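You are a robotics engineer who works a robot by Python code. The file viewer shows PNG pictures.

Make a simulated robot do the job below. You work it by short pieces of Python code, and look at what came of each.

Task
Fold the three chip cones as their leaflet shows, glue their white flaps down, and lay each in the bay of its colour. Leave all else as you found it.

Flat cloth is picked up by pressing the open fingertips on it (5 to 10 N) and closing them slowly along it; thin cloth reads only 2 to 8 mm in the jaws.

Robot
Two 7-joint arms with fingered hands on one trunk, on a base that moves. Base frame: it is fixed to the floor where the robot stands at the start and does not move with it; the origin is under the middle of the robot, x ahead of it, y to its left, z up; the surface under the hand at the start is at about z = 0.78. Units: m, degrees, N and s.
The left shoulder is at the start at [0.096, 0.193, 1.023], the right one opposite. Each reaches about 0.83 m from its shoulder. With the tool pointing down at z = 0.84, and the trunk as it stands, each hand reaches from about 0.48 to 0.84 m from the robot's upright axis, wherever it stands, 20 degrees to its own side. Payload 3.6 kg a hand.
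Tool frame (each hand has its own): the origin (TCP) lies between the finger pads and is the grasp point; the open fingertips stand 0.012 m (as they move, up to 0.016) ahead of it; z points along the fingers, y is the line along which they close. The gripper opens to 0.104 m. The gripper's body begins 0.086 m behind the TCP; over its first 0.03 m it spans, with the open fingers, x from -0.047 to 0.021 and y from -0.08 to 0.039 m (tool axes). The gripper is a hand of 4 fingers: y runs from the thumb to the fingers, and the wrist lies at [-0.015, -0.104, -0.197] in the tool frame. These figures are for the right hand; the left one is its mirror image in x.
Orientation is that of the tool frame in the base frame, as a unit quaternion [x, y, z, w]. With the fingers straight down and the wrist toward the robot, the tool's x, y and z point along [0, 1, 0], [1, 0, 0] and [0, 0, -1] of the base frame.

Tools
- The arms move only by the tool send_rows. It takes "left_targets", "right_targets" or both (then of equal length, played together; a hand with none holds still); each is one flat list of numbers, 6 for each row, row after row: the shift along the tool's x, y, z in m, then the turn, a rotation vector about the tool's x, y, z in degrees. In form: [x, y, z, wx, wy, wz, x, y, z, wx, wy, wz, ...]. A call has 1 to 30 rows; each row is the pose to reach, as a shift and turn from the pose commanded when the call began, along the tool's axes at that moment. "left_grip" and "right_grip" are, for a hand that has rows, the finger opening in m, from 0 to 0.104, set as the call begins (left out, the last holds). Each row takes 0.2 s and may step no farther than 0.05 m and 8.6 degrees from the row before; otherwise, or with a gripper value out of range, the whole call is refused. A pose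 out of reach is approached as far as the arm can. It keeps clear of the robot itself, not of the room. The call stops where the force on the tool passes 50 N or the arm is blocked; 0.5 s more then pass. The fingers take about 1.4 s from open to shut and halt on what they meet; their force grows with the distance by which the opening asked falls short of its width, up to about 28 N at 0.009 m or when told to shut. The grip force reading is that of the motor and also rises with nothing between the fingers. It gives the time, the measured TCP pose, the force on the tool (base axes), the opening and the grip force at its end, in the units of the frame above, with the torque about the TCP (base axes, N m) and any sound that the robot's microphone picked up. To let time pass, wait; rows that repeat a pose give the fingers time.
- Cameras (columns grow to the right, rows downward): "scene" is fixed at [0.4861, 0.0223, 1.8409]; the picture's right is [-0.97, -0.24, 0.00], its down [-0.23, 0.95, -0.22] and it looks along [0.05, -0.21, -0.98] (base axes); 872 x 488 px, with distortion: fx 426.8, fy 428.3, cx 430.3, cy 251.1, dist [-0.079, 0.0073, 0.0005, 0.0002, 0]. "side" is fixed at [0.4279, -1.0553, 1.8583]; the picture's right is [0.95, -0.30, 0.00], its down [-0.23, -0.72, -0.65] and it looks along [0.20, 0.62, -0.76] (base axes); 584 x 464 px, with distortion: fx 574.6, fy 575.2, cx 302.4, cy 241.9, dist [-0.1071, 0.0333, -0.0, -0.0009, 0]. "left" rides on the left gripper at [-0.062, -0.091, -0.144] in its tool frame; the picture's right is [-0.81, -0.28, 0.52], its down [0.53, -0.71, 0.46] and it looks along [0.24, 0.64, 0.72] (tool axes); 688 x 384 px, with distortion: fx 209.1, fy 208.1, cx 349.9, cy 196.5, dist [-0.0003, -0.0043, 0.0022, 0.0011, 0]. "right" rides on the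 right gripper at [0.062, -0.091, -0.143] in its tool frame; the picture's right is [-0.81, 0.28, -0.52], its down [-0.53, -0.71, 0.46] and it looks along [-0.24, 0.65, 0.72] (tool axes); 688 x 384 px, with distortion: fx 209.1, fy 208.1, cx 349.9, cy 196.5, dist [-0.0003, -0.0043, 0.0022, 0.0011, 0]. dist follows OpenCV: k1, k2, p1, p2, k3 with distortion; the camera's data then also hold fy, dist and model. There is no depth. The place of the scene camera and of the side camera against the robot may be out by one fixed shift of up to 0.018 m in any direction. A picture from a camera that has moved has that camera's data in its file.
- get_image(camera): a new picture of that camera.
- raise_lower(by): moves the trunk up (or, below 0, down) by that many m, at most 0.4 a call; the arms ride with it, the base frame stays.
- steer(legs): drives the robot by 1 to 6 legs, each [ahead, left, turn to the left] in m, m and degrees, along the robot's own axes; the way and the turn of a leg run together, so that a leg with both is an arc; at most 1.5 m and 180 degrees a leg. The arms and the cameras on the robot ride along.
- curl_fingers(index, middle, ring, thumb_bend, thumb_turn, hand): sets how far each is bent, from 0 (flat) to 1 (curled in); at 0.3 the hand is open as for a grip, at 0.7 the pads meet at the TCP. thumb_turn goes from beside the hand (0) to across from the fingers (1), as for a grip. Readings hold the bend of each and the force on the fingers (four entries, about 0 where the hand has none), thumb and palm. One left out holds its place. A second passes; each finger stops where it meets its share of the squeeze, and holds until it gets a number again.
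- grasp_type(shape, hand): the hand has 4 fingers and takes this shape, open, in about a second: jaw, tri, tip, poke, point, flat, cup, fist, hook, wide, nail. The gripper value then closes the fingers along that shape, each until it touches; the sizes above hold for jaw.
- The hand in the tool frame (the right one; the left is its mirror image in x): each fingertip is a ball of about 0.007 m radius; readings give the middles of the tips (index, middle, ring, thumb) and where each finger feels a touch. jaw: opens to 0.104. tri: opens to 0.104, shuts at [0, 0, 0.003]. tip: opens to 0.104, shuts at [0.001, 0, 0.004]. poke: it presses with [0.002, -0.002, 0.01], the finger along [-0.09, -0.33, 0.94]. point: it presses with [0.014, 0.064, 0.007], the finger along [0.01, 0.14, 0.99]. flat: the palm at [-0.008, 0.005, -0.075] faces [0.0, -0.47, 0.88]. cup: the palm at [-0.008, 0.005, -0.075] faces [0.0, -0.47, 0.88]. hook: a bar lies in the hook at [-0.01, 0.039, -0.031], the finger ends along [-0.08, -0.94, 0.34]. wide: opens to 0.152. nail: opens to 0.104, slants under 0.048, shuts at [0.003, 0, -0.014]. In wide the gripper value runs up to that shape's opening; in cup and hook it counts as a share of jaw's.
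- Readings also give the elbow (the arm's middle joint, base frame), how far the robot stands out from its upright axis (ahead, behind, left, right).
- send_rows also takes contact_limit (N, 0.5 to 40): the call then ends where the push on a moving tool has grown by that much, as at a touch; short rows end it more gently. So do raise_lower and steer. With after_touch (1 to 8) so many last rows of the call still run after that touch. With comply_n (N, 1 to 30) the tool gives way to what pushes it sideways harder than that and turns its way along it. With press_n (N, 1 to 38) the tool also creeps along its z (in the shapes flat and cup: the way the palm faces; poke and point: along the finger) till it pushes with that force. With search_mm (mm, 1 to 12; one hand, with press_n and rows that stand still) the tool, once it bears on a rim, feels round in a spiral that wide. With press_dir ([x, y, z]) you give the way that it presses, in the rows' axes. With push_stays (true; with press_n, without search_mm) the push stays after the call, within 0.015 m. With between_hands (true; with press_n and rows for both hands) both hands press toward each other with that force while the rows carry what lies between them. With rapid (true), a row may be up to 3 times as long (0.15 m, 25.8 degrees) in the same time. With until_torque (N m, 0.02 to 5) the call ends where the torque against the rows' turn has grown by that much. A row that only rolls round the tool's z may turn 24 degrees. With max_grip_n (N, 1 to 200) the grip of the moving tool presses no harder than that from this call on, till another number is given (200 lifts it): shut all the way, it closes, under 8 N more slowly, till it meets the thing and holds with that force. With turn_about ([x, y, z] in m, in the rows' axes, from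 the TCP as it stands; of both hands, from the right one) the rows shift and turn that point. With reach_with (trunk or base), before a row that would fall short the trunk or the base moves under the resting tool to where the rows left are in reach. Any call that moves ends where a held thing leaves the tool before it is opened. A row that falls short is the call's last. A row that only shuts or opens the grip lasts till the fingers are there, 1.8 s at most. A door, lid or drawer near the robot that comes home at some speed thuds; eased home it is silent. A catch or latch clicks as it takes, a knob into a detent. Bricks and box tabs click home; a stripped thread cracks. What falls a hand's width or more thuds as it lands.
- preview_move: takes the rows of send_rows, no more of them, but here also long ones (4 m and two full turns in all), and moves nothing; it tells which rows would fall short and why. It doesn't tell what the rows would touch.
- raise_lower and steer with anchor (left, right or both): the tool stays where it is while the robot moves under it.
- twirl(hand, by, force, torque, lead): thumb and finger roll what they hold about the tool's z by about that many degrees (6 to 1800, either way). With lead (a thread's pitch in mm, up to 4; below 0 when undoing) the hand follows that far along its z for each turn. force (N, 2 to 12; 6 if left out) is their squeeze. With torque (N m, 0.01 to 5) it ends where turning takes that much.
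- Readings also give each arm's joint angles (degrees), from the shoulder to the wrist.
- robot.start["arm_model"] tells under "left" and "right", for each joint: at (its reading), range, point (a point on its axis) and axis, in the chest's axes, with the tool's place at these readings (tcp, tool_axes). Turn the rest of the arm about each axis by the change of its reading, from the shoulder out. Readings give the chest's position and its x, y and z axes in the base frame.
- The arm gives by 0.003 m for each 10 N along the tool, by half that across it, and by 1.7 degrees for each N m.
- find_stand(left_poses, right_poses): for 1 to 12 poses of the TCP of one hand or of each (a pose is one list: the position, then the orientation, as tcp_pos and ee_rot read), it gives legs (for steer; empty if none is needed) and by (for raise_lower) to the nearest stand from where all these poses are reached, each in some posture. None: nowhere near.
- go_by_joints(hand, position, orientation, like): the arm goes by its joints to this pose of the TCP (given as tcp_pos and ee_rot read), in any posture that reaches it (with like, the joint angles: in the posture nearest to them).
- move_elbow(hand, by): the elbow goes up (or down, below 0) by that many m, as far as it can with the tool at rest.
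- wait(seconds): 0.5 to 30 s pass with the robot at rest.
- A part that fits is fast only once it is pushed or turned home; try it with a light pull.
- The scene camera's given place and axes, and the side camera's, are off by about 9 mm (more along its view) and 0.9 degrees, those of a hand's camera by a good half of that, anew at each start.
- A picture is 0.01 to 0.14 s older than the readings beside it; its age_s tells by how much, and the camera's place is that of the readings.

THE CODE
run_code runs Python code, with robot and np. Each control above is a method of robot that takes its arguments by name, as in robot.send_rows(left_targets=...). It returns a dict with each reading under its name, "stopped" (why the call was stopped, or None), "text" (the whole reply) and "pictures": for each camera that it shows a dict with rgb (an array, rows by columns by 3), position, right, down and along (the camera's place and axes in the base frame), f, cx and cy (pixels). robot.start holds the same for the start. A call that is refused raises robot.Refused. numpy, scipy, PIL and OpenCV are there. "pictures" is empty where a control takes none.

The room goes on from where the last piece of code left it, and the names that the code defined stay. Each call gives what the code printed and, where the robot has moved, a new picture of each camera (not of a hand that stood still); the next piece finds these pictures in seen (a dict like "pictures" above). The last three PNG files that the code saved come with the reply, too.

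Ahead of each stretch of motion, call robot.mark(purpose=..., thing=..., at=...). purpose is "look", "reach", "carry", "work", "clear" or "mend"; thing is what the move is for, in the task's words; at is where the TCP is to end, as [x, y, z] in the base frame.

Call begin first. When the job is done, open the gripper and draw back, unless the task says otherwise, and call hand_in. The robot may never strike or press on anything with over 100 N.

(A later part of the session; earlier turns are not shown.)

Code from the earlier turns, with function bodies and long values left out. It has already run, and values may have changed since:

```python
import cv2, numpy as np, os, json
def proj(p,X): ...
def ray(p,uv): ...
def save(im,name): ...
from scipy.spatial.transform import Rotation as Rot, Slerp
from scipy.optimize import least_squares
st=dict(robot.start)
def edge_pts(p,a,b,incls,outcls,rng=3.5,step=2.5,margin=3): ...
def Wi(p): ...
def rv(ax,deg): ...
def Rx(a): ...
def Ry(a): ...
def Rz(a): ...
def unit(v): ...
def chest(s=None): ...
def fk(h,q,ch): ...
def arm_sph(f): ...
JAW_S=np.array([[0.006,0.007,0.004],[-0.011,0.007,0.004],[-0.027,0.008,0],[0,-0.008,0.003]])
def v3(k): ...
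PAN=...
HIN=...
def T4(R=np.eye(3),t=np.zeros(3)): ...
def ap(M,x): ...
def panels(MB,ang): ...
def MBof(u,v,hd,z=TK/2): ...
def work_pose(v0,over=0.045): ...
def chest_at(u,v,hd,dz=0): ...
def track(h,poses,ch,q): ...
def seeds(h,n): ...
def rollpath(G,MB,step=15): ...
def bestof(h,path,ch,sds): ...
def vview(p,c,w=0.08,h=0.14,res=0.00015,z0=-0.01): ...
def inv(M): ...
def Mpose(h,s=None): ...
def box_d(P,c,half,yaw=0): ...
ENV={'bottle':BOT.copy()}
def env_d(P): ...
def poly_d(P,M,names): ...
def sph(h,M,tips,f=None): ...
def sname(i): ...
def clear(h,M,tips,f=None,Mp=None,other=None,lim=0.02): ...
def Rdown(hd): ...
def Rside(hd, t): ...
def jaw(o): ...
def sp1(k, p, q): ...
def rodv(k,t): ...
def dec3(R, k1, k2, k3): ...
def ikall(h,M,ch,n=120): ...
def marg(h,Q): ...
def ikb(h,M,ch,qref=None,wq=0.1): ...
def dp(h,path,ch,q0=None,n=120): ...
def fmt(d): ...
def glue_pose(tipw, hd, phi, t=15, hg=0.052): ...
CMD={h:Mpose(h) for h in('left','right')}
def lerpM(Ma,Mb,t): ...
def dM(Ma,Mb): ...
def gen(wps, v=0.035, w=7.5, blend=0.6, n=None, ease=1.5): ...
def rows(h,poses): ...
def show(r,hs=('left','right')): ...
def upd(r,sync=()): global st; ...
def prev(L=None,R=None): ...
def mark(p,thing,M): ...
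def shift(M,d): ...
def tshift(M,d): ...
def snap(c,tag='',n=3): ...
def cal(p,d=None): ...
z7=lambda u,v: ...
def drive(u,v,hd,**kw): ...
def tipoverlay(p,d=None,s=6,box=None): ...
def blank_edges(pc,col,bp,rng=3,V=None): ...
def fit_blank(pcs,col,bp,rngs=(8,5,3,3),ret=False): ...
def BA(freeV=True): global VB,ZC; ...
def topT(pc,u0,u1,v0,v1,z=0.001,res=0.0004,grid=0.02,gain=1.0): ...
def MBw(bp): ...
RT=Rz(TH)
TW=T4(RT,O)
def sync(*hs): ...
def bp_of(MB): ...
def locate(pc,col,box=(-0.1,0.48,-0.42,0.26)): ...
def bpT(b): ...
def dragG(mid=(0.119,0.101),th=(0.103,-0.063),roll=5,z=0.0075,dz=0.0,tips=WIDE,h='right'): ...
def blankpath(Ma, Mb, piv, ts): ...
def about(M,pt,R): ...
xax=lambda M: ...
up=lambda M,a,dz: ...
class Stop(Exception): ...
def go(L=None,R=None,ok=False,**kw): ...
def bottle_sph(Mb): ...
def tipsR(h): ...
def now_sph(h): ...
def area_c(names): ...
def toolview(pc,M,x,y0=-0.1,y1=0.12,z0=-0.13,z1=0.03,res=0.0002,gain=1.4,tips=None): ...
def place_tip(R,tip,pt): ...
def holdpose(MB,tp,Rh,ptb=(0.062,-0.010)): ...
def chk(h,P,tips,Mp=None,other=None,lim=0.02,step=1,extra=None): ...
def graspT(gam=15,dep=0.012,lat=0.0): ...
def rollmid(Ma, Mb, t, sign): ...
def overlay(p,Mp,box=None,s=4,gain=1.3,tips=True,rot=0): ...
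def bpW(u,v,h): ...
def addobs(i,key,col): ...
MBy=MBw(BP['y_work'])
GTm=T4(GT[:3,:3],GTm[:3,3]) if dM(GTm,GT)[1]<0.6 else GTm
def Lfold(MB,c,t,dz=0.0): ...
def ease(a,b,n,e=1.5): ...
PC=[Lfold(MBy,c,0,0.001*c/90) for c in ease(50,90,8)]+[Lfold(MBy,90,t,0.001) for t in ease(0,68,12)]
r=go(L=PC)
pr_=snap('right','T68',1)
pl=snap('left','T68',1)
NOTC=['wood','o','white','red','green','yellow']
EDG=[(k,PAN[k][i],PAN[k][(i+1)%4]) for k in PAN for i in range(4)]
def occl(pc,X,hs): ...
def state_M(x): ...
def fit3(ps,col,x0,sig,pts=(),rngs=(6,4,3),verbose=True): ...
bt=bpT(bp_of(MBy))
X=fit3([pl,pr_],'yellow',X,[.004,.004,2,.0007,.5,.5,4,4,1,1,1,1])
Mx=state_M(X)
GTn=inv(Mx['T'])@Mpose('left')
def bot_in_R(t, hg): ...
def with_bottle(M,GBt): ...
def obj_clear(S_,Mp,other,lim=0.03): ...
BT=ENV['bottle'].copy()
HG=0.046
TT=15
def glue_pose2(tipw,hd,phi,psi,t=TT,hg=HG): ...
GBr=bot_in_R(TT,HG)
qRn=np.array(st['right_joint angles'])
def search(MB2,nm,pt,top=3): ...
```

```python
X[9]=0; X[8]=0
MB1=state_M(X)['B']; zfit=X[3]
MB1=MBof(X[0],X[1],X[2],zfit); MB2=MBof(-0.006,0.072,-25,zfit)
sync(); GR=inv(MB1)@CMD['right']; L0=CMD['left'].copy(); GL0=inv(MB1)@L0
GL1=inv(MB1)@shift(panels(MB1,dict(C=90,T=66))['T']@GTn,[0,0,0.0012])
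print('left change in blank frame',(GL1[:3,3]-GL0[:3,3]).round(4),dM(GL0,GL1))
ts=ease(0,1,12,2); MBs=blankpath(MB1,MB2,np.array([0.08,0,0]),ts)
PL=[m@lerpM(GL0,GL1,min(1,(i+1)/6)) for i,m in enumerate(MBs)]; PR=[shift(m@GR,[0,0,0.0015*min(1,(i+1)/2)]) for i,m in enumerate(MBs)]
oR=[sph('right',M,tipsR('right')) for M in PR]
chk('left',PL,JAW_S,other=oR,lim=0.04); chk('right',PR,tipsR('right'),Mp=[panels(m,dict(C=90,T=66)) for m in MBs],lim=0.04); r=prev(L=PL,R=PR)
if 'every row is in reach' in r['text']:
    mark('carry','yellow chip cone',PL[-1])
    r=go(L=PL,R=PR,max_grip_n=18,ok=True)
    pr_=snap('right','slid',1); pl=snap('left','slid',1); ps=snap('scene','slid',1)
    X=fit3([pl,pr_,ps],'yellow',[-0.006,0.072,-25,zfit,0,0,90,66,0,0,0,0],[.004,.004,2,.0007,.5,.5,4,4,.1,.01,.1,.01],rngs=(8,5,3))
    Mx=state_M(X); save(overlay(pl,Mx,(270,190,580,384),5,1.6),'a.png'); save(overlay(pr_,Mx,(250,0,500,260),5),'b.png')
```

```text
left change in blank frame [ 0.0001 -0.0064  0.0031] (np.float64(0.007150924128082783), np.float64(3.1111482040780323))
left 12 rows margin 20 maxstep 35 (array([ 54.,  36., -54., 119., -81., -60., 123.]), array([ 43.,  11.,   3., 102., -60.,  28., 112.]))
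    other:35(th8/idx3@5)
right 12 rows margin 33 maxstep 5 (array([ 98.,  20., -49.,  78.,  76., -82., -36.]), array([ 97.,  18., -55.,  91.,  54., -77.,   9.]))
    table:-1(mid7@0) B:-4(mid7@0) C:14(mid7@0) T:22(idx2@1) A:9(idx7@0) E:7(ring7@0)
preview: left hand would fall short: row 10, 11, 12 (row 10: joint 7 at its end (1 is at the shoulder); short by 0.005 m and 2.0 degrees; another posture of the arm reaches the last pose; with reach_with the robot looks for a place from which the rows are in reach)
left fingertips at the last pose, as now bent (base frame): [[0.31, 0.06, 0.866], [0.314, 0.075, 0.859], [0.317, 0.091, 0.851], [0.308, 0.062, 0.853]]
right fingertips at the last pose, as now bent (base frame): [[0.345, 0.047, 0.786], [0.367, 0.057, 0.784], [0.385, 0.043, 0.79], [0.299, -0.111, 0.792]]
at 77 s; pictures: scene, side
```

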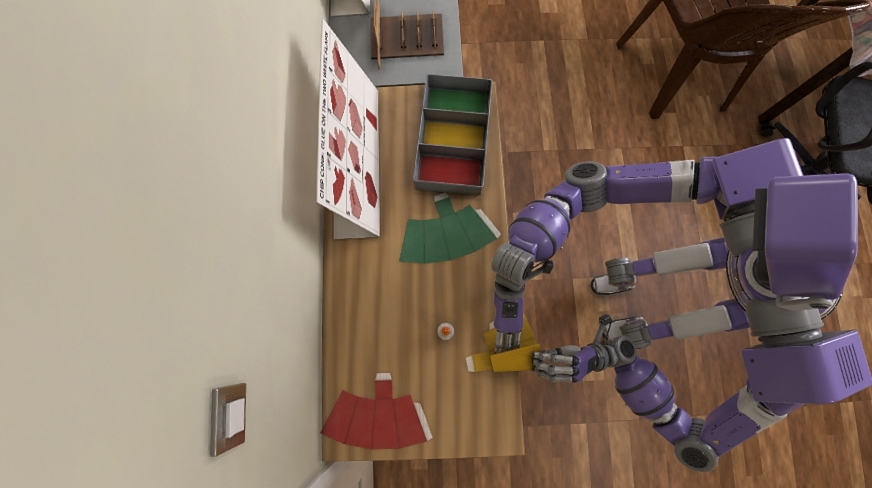

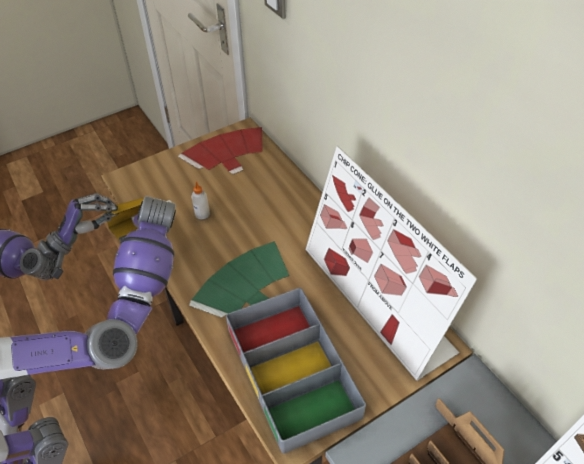

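```python
qL=np.array(st['left_joint angles']); print(qL)
def swiv(h,M):
    Q=ikall(h,M,chest(),n=36); Q=Q[np.abs(Q[:,0]-60)<70]
    for q in Q: print('    ',q.round(),(Wi(fk(h,q,chest())['el'])*1e3).round())
for u0,v0,hd in[(-0.006,0.072,-25),(-0.014,0.05,-15)]:
    print(u0,v0,hd); swiv('left',panels(MBof(u0,v0,hd,zfit),dict(C=90,T=90))['T']@GTn)
def slide_plan(u0,v0,hd,T1=66):
    MB2=MBof(u0,v0,hd,zfit); MBs=blankpath(MB1,MB2,np.array([0.08,0,0]),ts)
    PL=[m@lerpM(GL0,GL1,min(1,(i+1)/6)) for i,m in enumerate(MBs)]; PR=[shift(m@GR,[0,0,0.0015*min(1,(i+1)/2)]) for i,m in enumerate(MBs)]
    PT=[shift(panels(MB2,dict(C=90,T=t))['T']@GTn,[0,0,0.0012]) for t in ease(66,90,5)]
    return MB2,PL,PR,PT
for a in[(-0.006,0.072,-25),(-0.01,0.06,-20),(-0.014,0.05,-15),(-0.014,0.07,-15),(-0.016,0.05,-12)]:
    MB2,PL,PR,PT=slide_plan(*a); print(a); r=robot.preview_move(left_targets=rows('left',PL+PT)); print('  ',r['text'].split('\n')[0])
```

```text
[ 57.1  37.6 -58.3 118.5 -79.5 -63.6 123.3]
-0.006 0.072 -25
     [  60.   48.  -40.   94. -156.  -35. -147.] [-420.  291.   46.]
     [  68.   53.  -54.   94. -141.  -39. -158.] [-409.  307.   74.]
     [  79.   56.  -69.   94. -128.  -45. -166.] [-394.  319.  103.]
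     [  92.   58.  -87.   94. -118.  -51. -171.] [-376.  325.  132.]
     [ 66. -22.  49.  94.  80. -89. -80.] [-331.  -16.   -9.]
     [ 61. -17.  40.  94.  87. -82. -79.] [-351.    4.  -28.]
     [ 56. -11.  32.  94.  93. -74. -79.] [-371.   29.  -41.]
     [ 53.  -5.  25.  94. 100. -67. -80.] [-389.   57.  -51.]
     [ 50.   1.  17.  94. 108. -59. -82.] [-405.   88.  -55.]
     [ 49.   8.  10.  94. 116. -52. -86.] [-417.  120.  -54.]
     [ 48.  15.   3.  94. 126. -46. -91.] [-427.  152.  -48.]
     [ 48.  22.  -4.  94. 138. -40. -98.] [-433.  185.  -37.]
     [  49.   29.  -11.   94.  152.  -36. -108.] [-435.  215.  -22.]
     [ 55.  42. -29.  94.   7.  33.  46.] [-429.  269.   21.]
     [ 60.  48. -40.  94.  24.  35.  33.] [-420.  291.   46.]
     [ 68.  53. -54.  94.  39.  39.  22.] [-409.  307.   74.]
     [ 79.  56. -69.  94.  52.  45.  14.] [-394.  319.  103.]
     [ 92.  58. -87.  94.  62.  51.   9.] [-376.  325.  132.]
     [ 105.   57. -105.   94.   71.   58.    5.] [-357.  325.  161.]
     [ 116.   54. -122.   94.   78.   65.    3.] [-337.  320.  188.]
     [ 125.   50. -136.   94.   85.   73.    2.] [-315.  309.  213.]
     [  66.  -22.   49.   94. -100.   89.  100.] [-331.  -16.   -9.]
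     [ 61. -17.  40.  94. -93.  82. 101.] [-351.    4.  -28.]
     [ 56. -11.  32.  94. -87.  74. 101.] [-371.   29.  -41.]
     [ 53.  -5.  25.  94. -80.  67. 100.] [-389.   57.  -51.]
     [ 50.   1.  17.  94. -72.  59.  98.] [-405.   88.  -55.]
     [ 49.   8.  10.  94. -64.  52.  94.] [-417.  120.  -54.]
     [ 48.  15.   3.  94. -54.  46.  89.] [-427.  152.  -48.]
     [ 48.  22.  -4.  94. -42.  40.  82.] [-433.  185.  -37.]
     [ 49.  29. -11.  94. -28.  36.  72.] [-435.  215.  -22.]
     [ 51.  36. -20.  94. -11.  34.  59.] [-434.  244.   -2.]
-0.014 0.05 -15
     [  68.   54.  -60.  104. -112.  -38.  168.] [-412.  309.   75.]
     [  81.   57.  -76.  104. -104.  -46.  165.] [-393.  320.  105.]
     [ 95.  57. -94. 104. -97. -54. 163.] [-371.  324.  136.]
     [ 108.   55. -112.  104.  -91.  -62.  162.] [-349.  322.  166.]
     [ 119.   52. -128.  104.  -85.  -70.  162.] [-325.  314.  195.]
     [ 127.   46. -140.  104.  -79.  -78.  164.] [-302.  299.  221.]
     [ 51. -22.  32. 104.  87. -68. -83.] [-394.  -28.  -39.]
     [ 47. -15.  25. 104.  92. -60. -83.] [-413.    2.  -53.]
     [ 44.  -8.  18. 104.  99. -52. -84.] [-430.   35.  -62.]
     [ 42.  -0.  11. 104. 106. -44. -86.] [-444.   70.  -66.]
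     [ 41.   7.   4. 104. 115. -36. -91.] [-453.  106.  -64.]
     [ 41.  15.  -2. 104. 128. -29. -99.] [-459.  143.  -57.]
     [  42.   22.   -9.  104.  146.  -24. -112.] [-461.  179.  -45.]
     [  47.   37.  -24.  104. -162.  -21. -155.] [-453.  244.   -7.]
     [ 52.  43. -34. 104.  40.  25.   7.] [-443.  270.   18.]
     [ 59.  49. -46. 104.  56.  31.  -5.] [-429.  292.   45.]
     [ 68.  54. -60. 104.  68.  38. -12.] [-412.  309.   75.]
     [ 81.  57. -76. 104.  76.  46. -15.] [-393.  320.  105.]
     [ 95.  57. -94. 104.  83.  54. -17.] [-371.  324.  136.]
     [ 108.   55. -112.  104.   89.   62.  -18.] [-349.  322.  166.]
     [ 119.   52. -128.  104.   95.   70.  -18.] [-325.  314.  195.]
     [ 127.   46. -140.  104.  101.   78.  -16.] [-302.  299.  221.]
     [ 51. -22.  32. 104. -93.  68.  97.] [-394.  -28.  -39.]
     [ 47. -15.  25. 104. -88.  60.  97.] [-413.    2.  -53.]
     [ 44.  -8.  18. 104. -81.  52.  96.] [-430.   35.  -62.]
     [ 42.  -0.  11. 104. -74.  44.  94.] [-444.   70.  -66.]
     [ 41.   7.   4. 104. -65.  36.  89.] [-453.  106.  -64.]
     [ 41.  15.  -2. 104. -52.  29.  81.] [-459.  143.  -57.]
     [ 42.  22.  -9. 104. -34.  24.  68.] [-461.  179.  -45.]
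     [ 44.  30. -16. 104. -10.  21.  48.] [-459.  213.  -28.]
     [ 47.  37. -24. 104.  18.  21.  25.] [-453.  244.   -7.]
(-0.006, 0.072, -25)
   left hand would fall short: row 10, 11, 12, 13, 14, 15, 16, 17 (row 10: joint 7 at its end (1 is at the shoulder); short by 0.005 m and 2.0 degrees; another posture of the arm reaches the last pose; with reach_with the robot looks for a place from which the rows are in reach)
(-0.01, 0.06, -20)
   left hand would fall short: row 14, 15 (row 14: joint 7 at its end (1 is at the shoulder); short by 0.003 m and 4.0 degrees; another posture of the arm reaches the last pose; with reach_with the robot looks for a place from which the rows are in reach)
(-0.014, 0.05, -15)
   every row is in reach
(-0.014, 0.07, -15)
   every row is in reach
(-0.016, 0.05, -12)
   every row is in reach
at 77 s; pictures: scene, side
```

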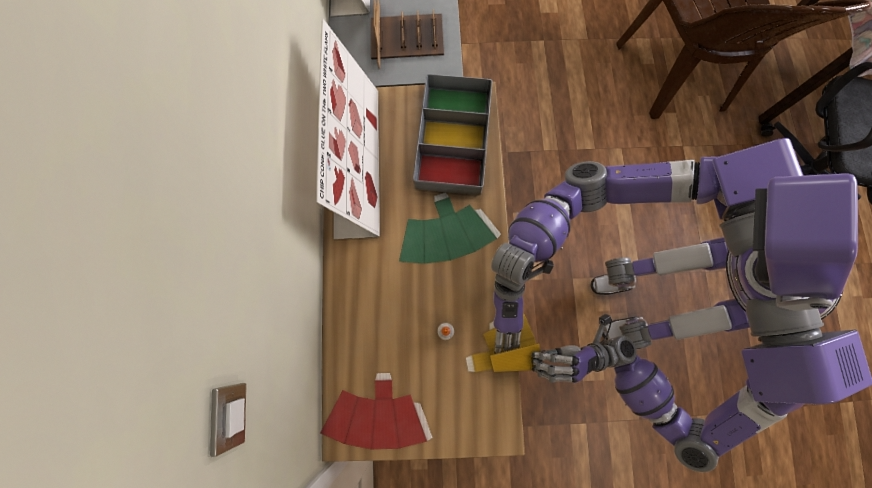

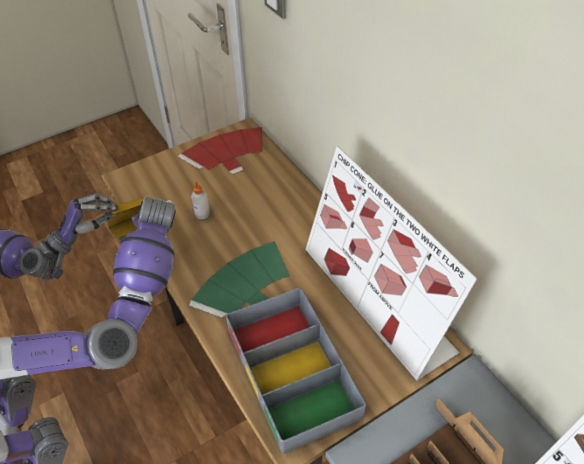

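```python
MB2,PL,PR,PT=slide_plan(-0.017,0.05,-12)
r=prev(L=PL,R=PR)
if 'every row is in reach' in r['text']:
    mark('carry','yellow chip cone',PL[-1])
    r=go(L=PL,R=PR,max_grip_n=18,ok=True)
    pr_=snap('right','slid',1); pl=snap('left','slid',1); ps=snap('scene','slid',1)
    X=fit3([pl,pr_,ps],'yellow',[-0.017,0.05,-12,zfit,0,0,90,66,0,0,0,0],[.004,.004,2,.0007,.5,.5,4,4,.1,.01,.1,.01],rngs=(8,5,3))
    Mx=state_M(X); save(overlay(pl,Mx,(270,190,580,384),5,1.6),'a.png'); save(overlay(pr_,Mx,(250,0,500,260),5),'b.png')
    GT2=inv(Mx['T'])@Mpose('left'); print((inv(GTn)@GT2)[:3,3],np.degrees(Rot.from_matrix((inv(GTn)@GT2)[:3,:3]).as_rotvec()))
```

```text
preview: every row is in reach
left fingertips at the last pose, as now bent (base frame): [[0.306, 0.041, 0.866], [0.308, 0.057, 0.859], [0.306, 0.073, 0.851], [0.304, 0.043, 0.853]]
right fingertips at the last pose, as now bent (base frame): [[0.344, 0.037, 0.786], [0.363, 0.052, 0.784], [0.384, 0.042, 0.79], [0.334, -0.128, 0.792]]
t 80.1 stopped: None
 left: uvz [ 6.2 45.4 80.4] err [ 1.9 -0.2 -0.3] 0.4deg F [-0.8 -1.   0.1] open 0.0001 grip 17.8 ff [13.6, 2.4, 1.4, 0.0, 17.2, 0.0] q [64, 49, -58, 111, -84, -47, 155] el [-416.  292.   51.]
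 right: uvz [ 19.7 -54.7  -3.5] err [ 1.2 -1.  -1.1] 0.3deg F [-0.4 -1.1  3.1] open 0.1502 grip 1.5 ff [0.0, 3.1, 0.0, 0.0, 0.1, 0.0] q [96, 18, -50, 84, 62, -78, -12] el [-176. -365.  104.]
  left_touch: [[-0.0036, -0.0004, 0.0035], [0.0102, -0.0017, 0.0029], [0.0259, -0.0039, -0.0012], [0.0015, -0.0034, 0.0024]] | right_touch: [-, [-0.0112, 0.1004, -0.0078], -, -] | left joints allow a turn about the tool's z of: [160.0, -170.0] | right joints allow a turn about the tool's z of: [150.0, -60.0]
fit n 380 u,v,z mm [-17.4  46.    2. ] hd,pitch,roll [-10.5  -0.1  -1.2] {'C': 89.5, 'T': 62.5, 'A': 0.0, 'F': 0.0, 'E': -0.0, 'G': 0.0}
[ 0.0006608  -0.00010387  0.00115061] [ 1.31606728 -0.64800531  5.26995186]
at 80 s; pictures: scene, right, left, side, a.png, b.png
```

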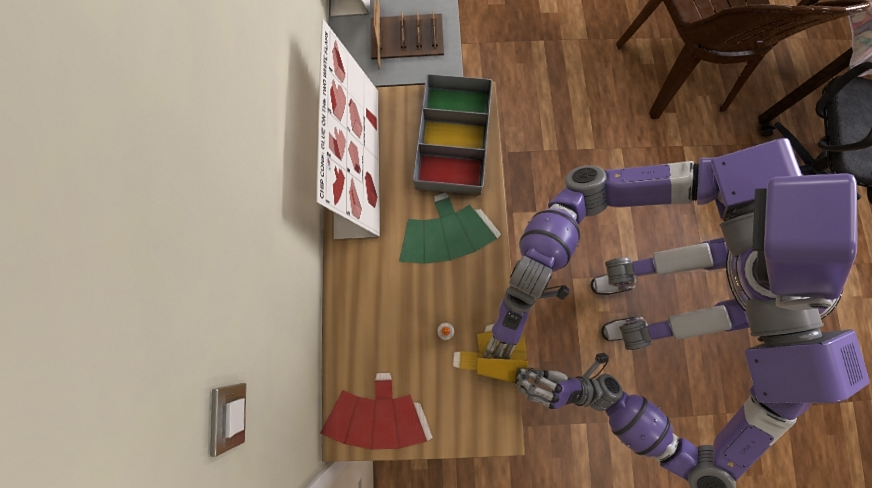

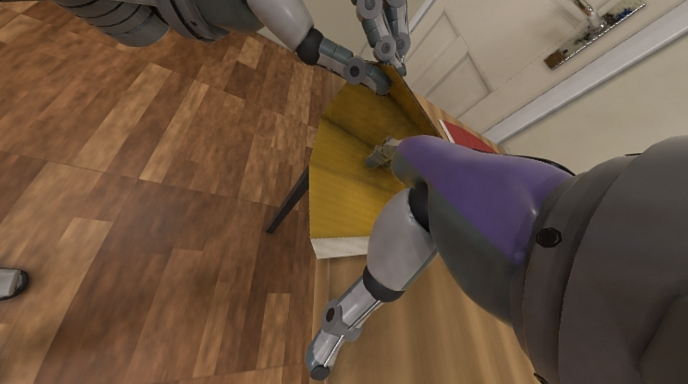

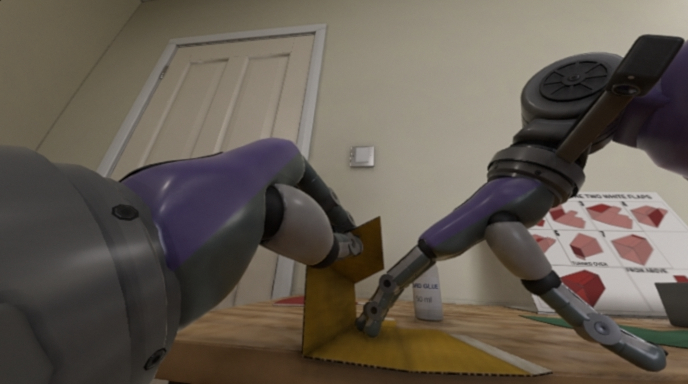

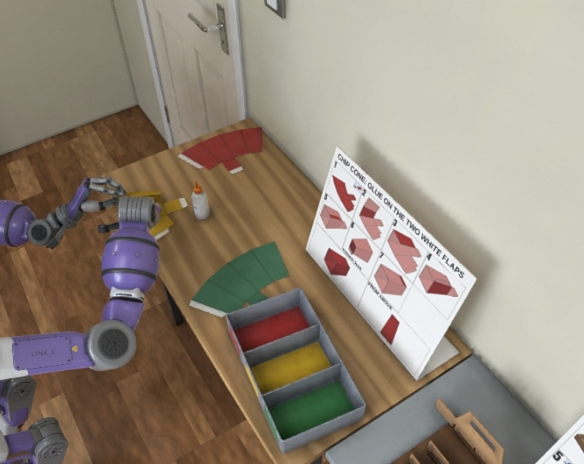

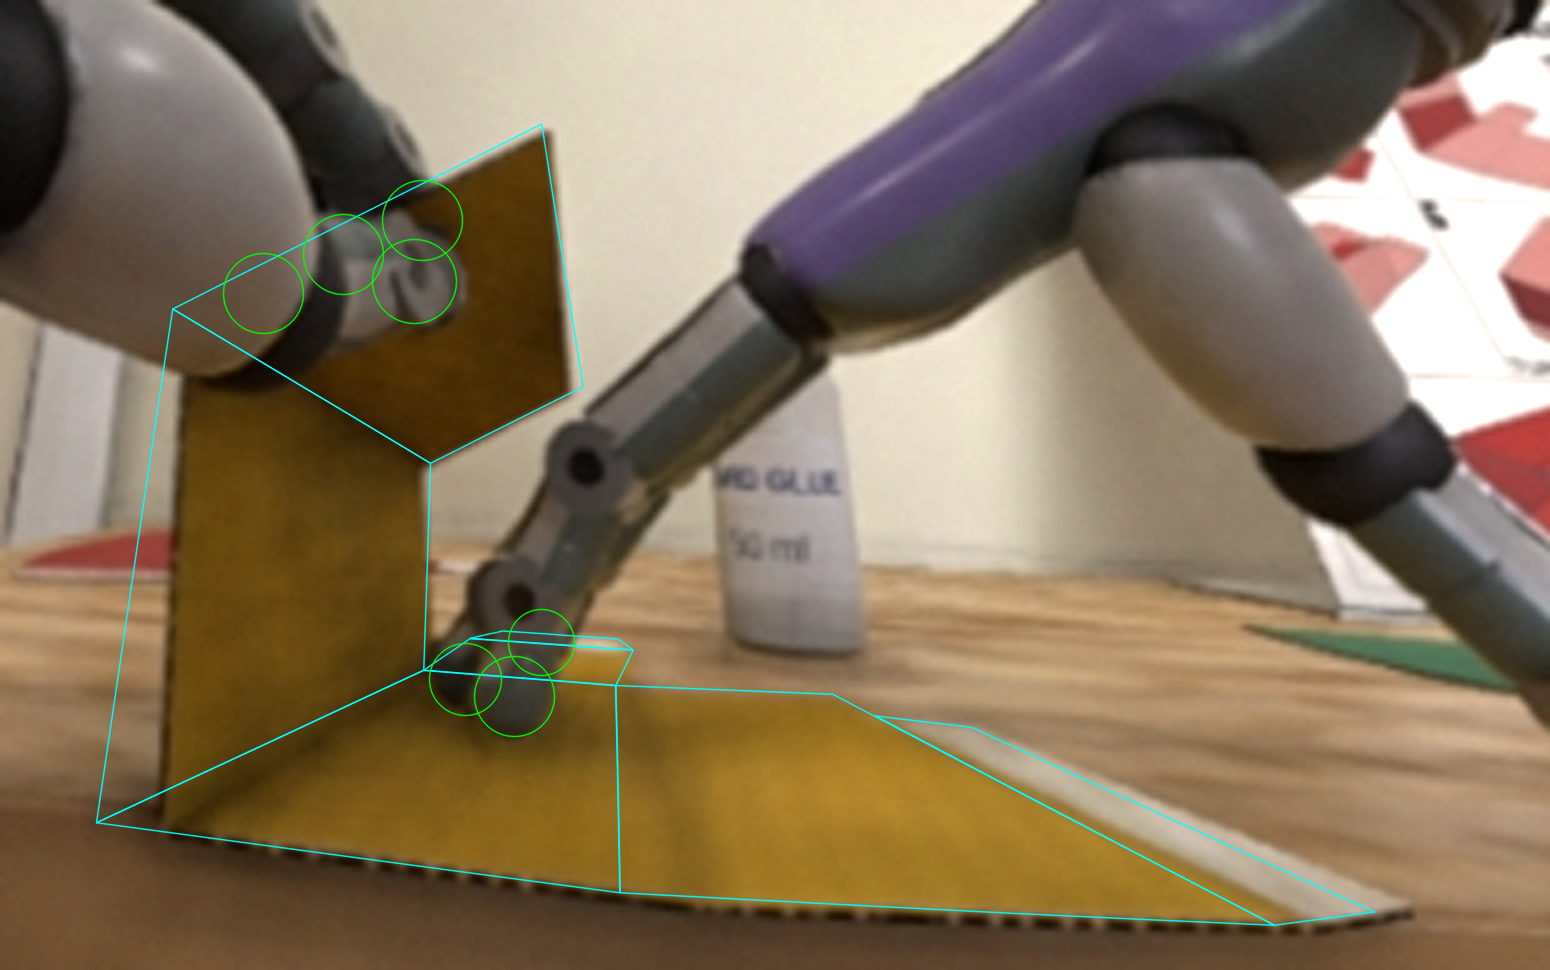

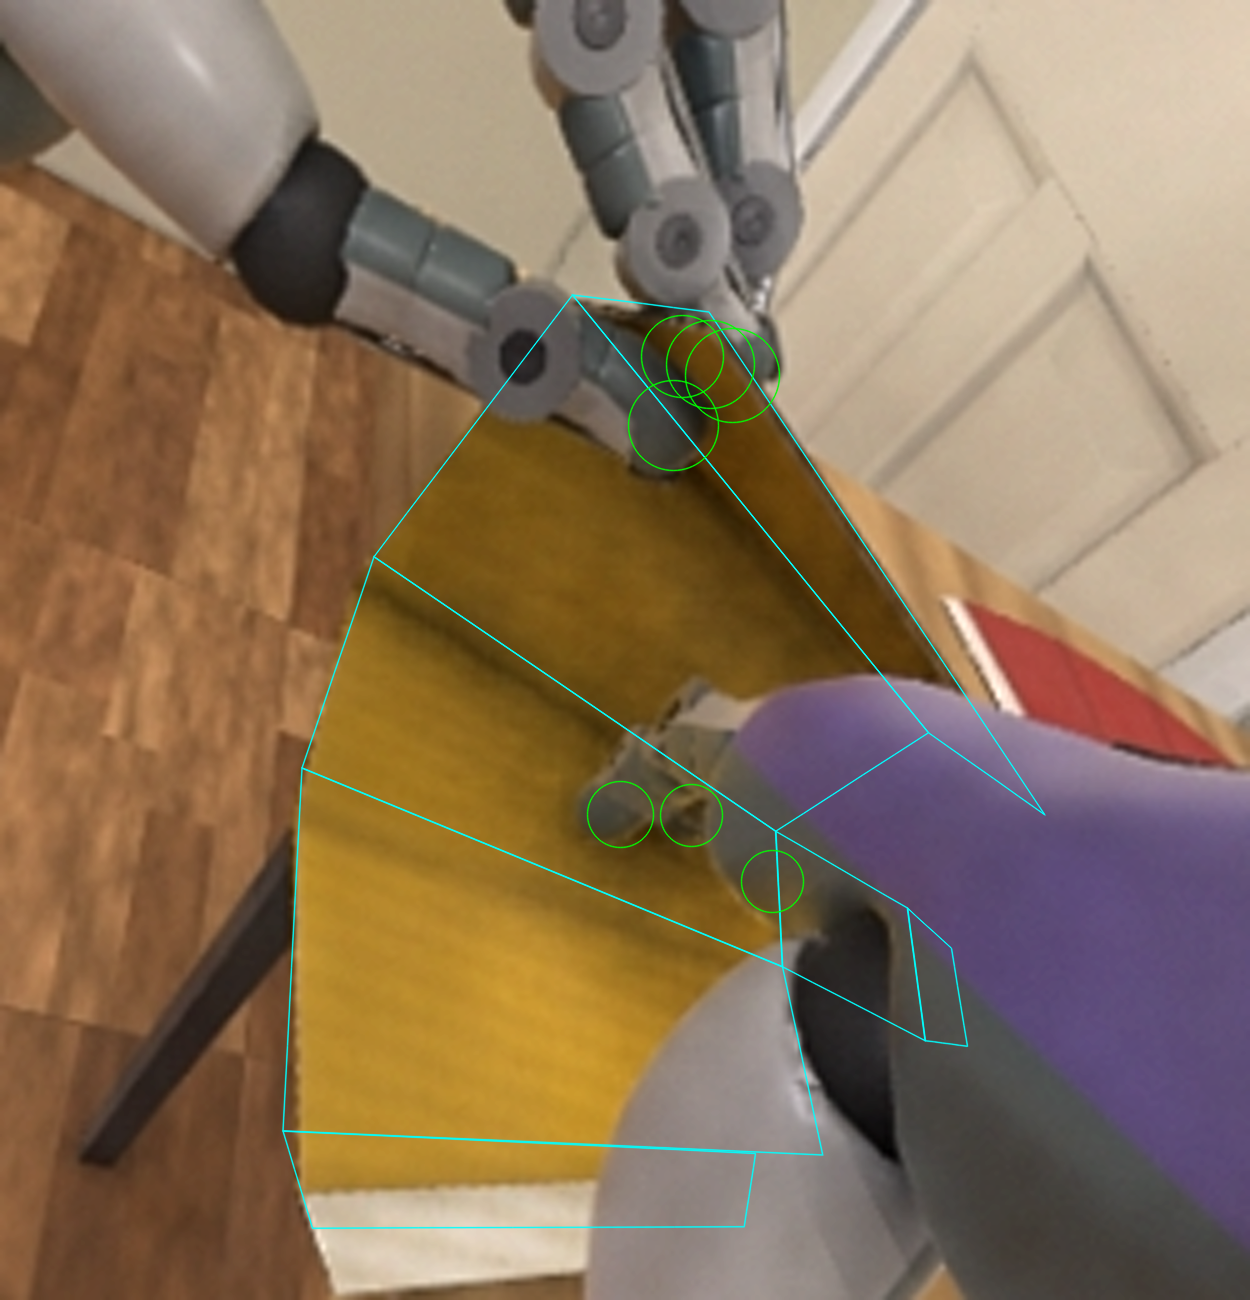

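```python
def fit3(ps,col,x0,sig,pts=(),rngs=(6,4,3),verbose=True):
    x=np.array(x0,float); x0=x.copy(); sig=np.array(sig,float); pcs=[cal(p) for p in ps]; hs=[now_sph('left'),now_sph('right')]; E=[]
    def res(y):
        Mx=state_M(y); r=[d@unit(np.cross(ap(Mx[k],v3(a))-pc['position'],ap(Mx[k],v3(b))-pc['position']))*pc['f']/1.5 for pc,k,a,b,d in E]
        r+=[(proj(pcs[i],ap(Mx[k],v3(a)))[0]-uv)/1.0 for i,k,a,uv in pts]
        return np.concatenate(r+[(y-x0)/sig])
    if pts: x=least_squares(res,x,x_scale=sig).x
    for g in rngs:
        Mx=state_M(x); E.clear()
        for pc in pcs:
            for k,a,b in EDG:
                Xa,Xb=ap(Mx[k],v3(a)),ap(Mx[k],v3(b)); hinge=any({a,b}=={h[1],h[2]} for h in HIN.values()) or {a,b}=={'M0','F2'}
                inner=(pc['position']-Xa)@Mx[k][:3,2]>0
                if hinge and k=='B': continue
                if k in 'FG' and inner: cin=['white']; cout=[col] if hinge else ['wood',col]
                elif k in 'AE' and {a,b} in({'M0','N0'},{'E1','E2'}): continue
                else: cin=[col]; cout=[c for c in NOTC if c!=col]
                for t0,t1 in((0,.34),(.33,.67),(.66,1)):
                    P_,Q_=Xa+t0*(Xb-Xa),Xa+t1*(Xb-Xa)
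                    if occl(pc,np.array([P_,(P_+Q_)/2,Q_]),hs).any(): continue
                    uv=edge_pts(pc,P_,Q_,cin,cout,rng=g,margin=1.5,step=2.5)
                    if len(uv): E.append((pc,k,a,b,ray(pc,uv)))
        def res2(y):
            r=res(y); n=len(r)-12-2*len(pts); c=1.0 if g<5 else 3.0; r[:n]=np.sign(r[:n])*c*np.sqrt(np.log1p((r[:n]/c)**2))*0.6; return r
        x=least_squares(res2,x,x_scale=sig,max_nfev=15).x
    if verbose: print('fit n',sum(len(e[4]) for e in E),'u,v,z mm',(x[[0,1,3]]*1e3).round(1),'hd,pitch,roll',x[[2,4,5]].round(1),dict(zip('CTAFEG',x[6:].round(1).tolist())))
    return x
zz=lambda x0,y0,s:(lambda u,v:np.array([x0+u/s-.5,y0+v/s-.5]))
a_,b_=zz(270,190,5),zz(250,0,5)
pts=[(0,'B','M2',a_(163,828)),(0,'T','M4',a_(551,130)),(0,'T','N4',a_(571,392)),(0,'F','F0',a_(1413,912)),(1,'A','M0',b_(306,1193)),(1,'F','F0',b_(337,1293))]
X=fit3([pl,pr_,ps],'yellow',[-0.017,0.045,-12,0.0015,0,0,90,66,0,0,0,0],[.006,.006,3,.001,.5,.5,5,5,.1,.01,.1,.01],pts,rngs=(4,3))
Mx=state_M(X); save(overlay(pl,Mx,(270,190,580,384),5,1.6),'a.png'); save(overlay(pr_,Mx,(250,30,500,280),5),'b.png')
GT2=inv(Mx['T'])@Mpose('left'); print((inv(GTn)@GT2)[:3,3],np.degrees(Rot.from_matrix((inv(GTn)@GT2)[:3,:3]).as_rotvec()))
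```

```text
fit n 418 u,v,z mm [-18.4  37.4   2.1] hd,pitch,roll [-7.5  0.2 -0.7] {'C': 82.8, 'T': 68.8, 'A': 0.0, 'F': 0.0, 'E': -0.0, 'G': 0.0}
[0.00115791 0.00046514 0.0002397 ] [ 1.84878169 -2.32358399  5.55527032]
at 80 s; pictures: a.png, b.png
```

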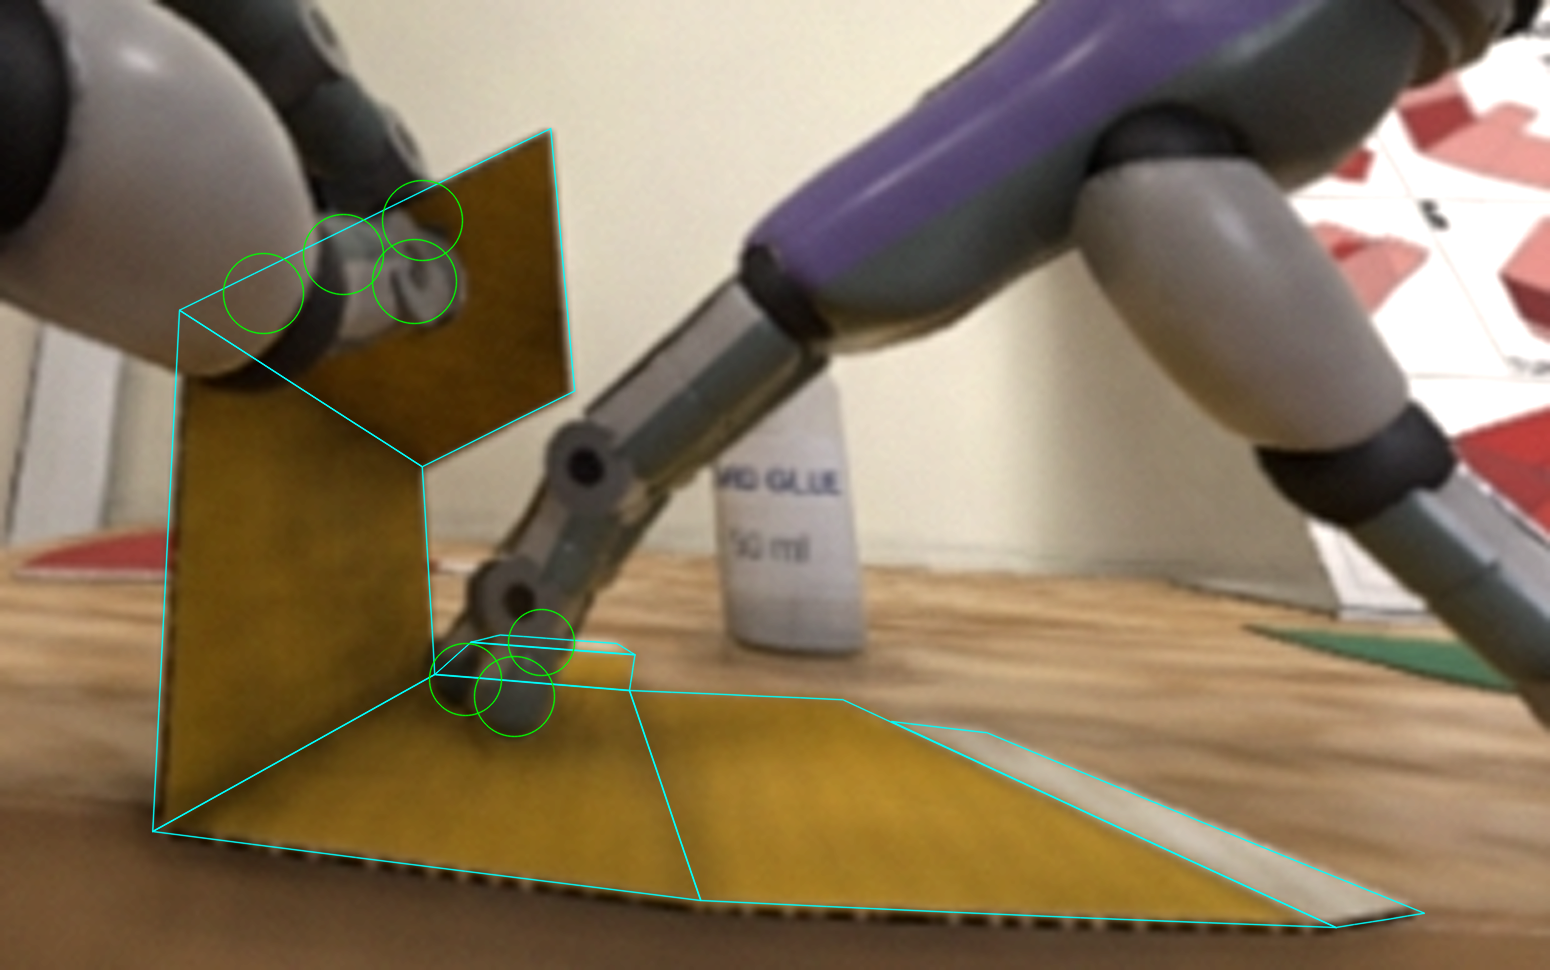

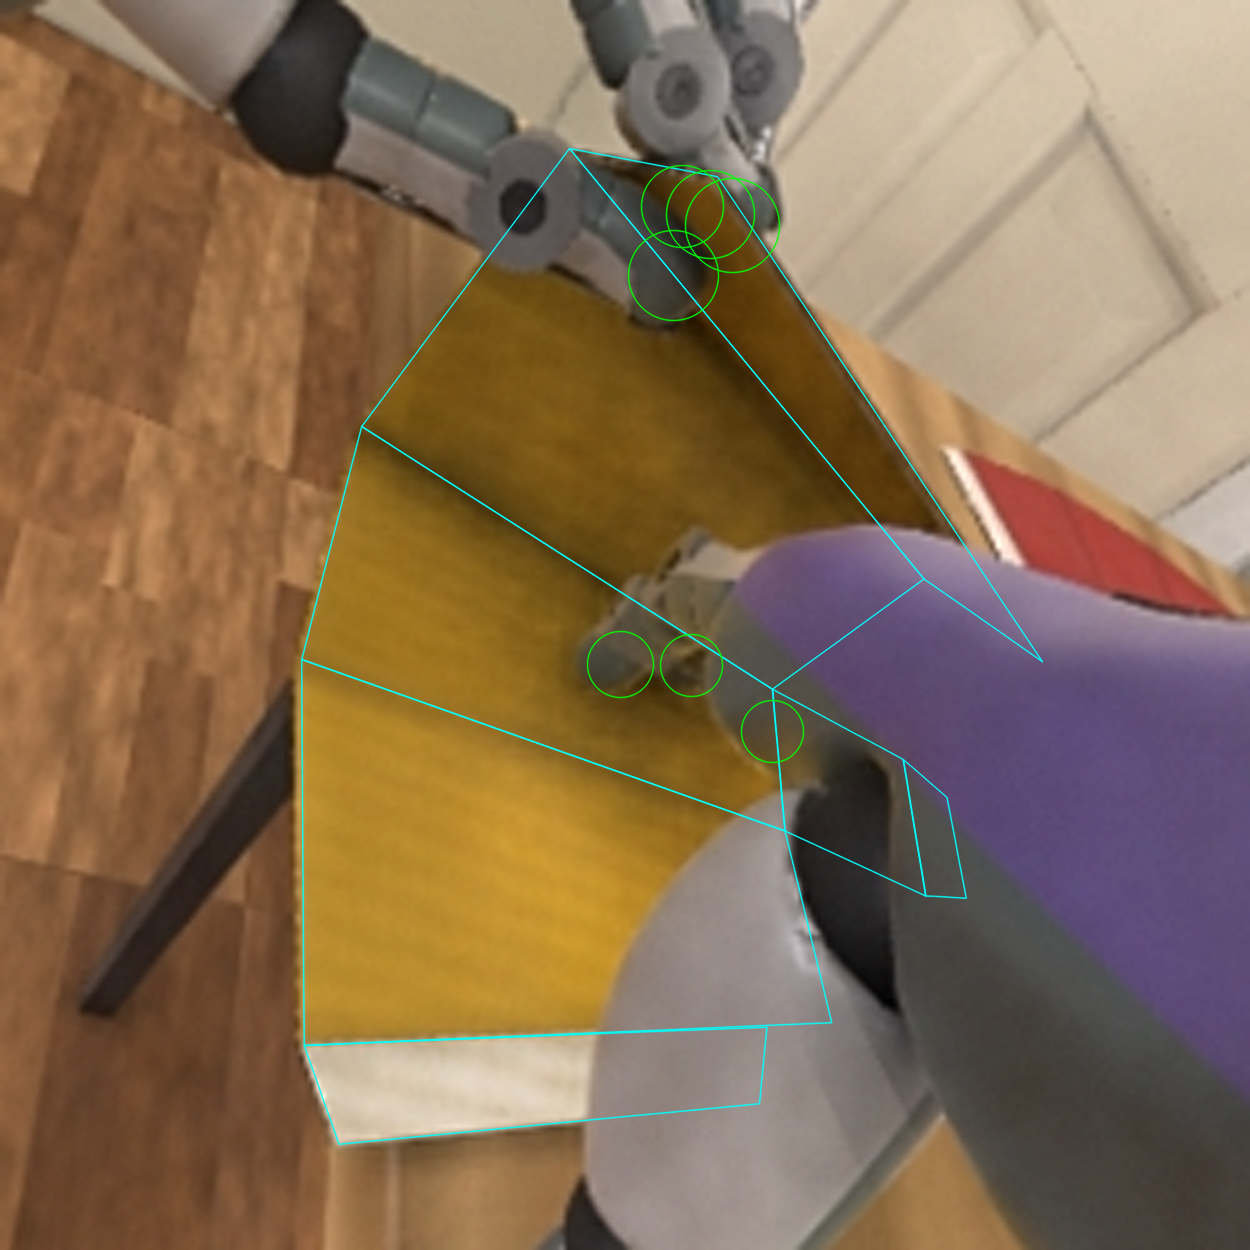

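```python
MB2=MBof(X[0],X[1],X[2],0.0017)
def Lp(c,t,dz=0,MB=None): return shift(panels(MB2 if MB is None else MB,dict(C=c,T=t))['T']@GT2,[0,0,dz])
sync()
PL=gen([CMD['left'],Lp(90,72,-0.0005)],v=0.004,w=4)
PT=[Lp(90,t,-0.0007) for t in ease(72,89.5,6)]
tR=tipsR('right'); back=-unit(CMD['right'][:3,1]*[1,1,0])@RT
R1=shift(CMD['right'],np.array([0,0,0.006])+0.004*back); R2_=shift(CMD['right'],np.array([0,0,0.012])+0.05*back)
print(fmt(clear('right',CMD['right'],tR,Mp=panels(MB2,dict(C=90,T=72)))),'|',fmt(clear('right',R2_,tR,Mp=panels(MB2,dict(C=90,T=90)))))
r=prev(L=PL+PT)
if 'every row is in reach' in r['text']:
    mark('work','yellow chip cone',PT[-1])
    r=go(L=PL)
    mark('clear','yellow chip cone',R2_)
    r=go(R=gen([CMD['right'],R1,R2_],v=0.012),ok=True,quiet=True)
    mark('work','yellow chip cone',PT[-1])
    r=go(L=[CMD['left']]*2+PT,R=gen([CMD['right'],R2_],v=0.015)) if r['stopped'] else go(L=PT)
    pr_=snap('right','T90',1); pl=snap('left','T90',1); ps=snap('scene','T90',1)
    X0=X.copy(); X0[6:8]=90,90
    X=fit3([pl,pr_,ps],'yellow',X0,[.004,.004,2,.001,.5,.5,5,5,.1,.01,.1,.01],rngs=(9,6,4,3))
    Mx=state_M(X); save(overlay(pl,Mx,(270,190,580,384),5,1.6),'a.png'); save(overlay(pr_,Mx,(250,30,500,280),5),'b.png')
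```

```text
table:-1(mid7) B:-3(mid7) C:8(mid7) T:14(idx1) A:12(ring6) E:7(ring7) | table:11(mid7) B:14(mid7) A:9(mid7)
preview: every row is in reach
left fingertips at the last pose, as now bent (base frame): [[0.304, 0.028, 0.846], [0.305, 0.042, 0.847], [0.305, 0.06, 0.847], [0.302, 0.033, 0.837]]
t 81.8 stopped: None
 left: uvz [ 0.6 35.6 74.2] err [-2.3  1.1 -0.7] 0.4deg F [0.5 0.1 0.9] open 0.0001 grip 17.6 ff [12.0, 3.7, 1.5, 0.0, 16.1, 0.0] q [66, 50, -60, 110, -91, -44, 152] el [-415.  294.   56.]
  left_touch: [[-0.0041, -0.0004, 0.0041], [0.01, -0.0011, 0.0028], [0.0272, -0.0031, -0.0002], [0.001, -0.0021, 0.0035]] | right_touch: [-, [-0.0106, 0.0989, -0.0064], -, -] | left joints allow a turn about the tool's z of: [140.0, -180.0]
t 84.8 stopped: None
 left: uvz [-0.7 34.7 64. ] err [-1.2  1.8 -1.1] 0.1deg F [-0.8  0.6  1.2] open 0.0001 grip 18.1 ff [12.4, 3.6, 1.5, 0.0, 16.6, 0.1] q [70, 54, -63, 108, -103, -38, 153] el [-415.  312.   78.]
  left_touch: [[-0.0042, -0.0005, 0.0043], [0.0104, -0.0012, 0.0028], [0.027, -0.0016, -0.0004], [0.001, -0.0018, 0.002]] | left joints allow a turn about the tool's z of: [120.0, -200.0]
fit n 317 u,v,z mm [-18.8  38.9   1.9] hd,pitch,roll [-9.1  0.4 -0.6] {'C': 89.9, 'T': 90.6, 'A': 0.0, 'F': 0.0, 'E': -0.0, 'G': 0.0}
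at 85 s; pictures: scene, right, left, side, a.png, b.png
```

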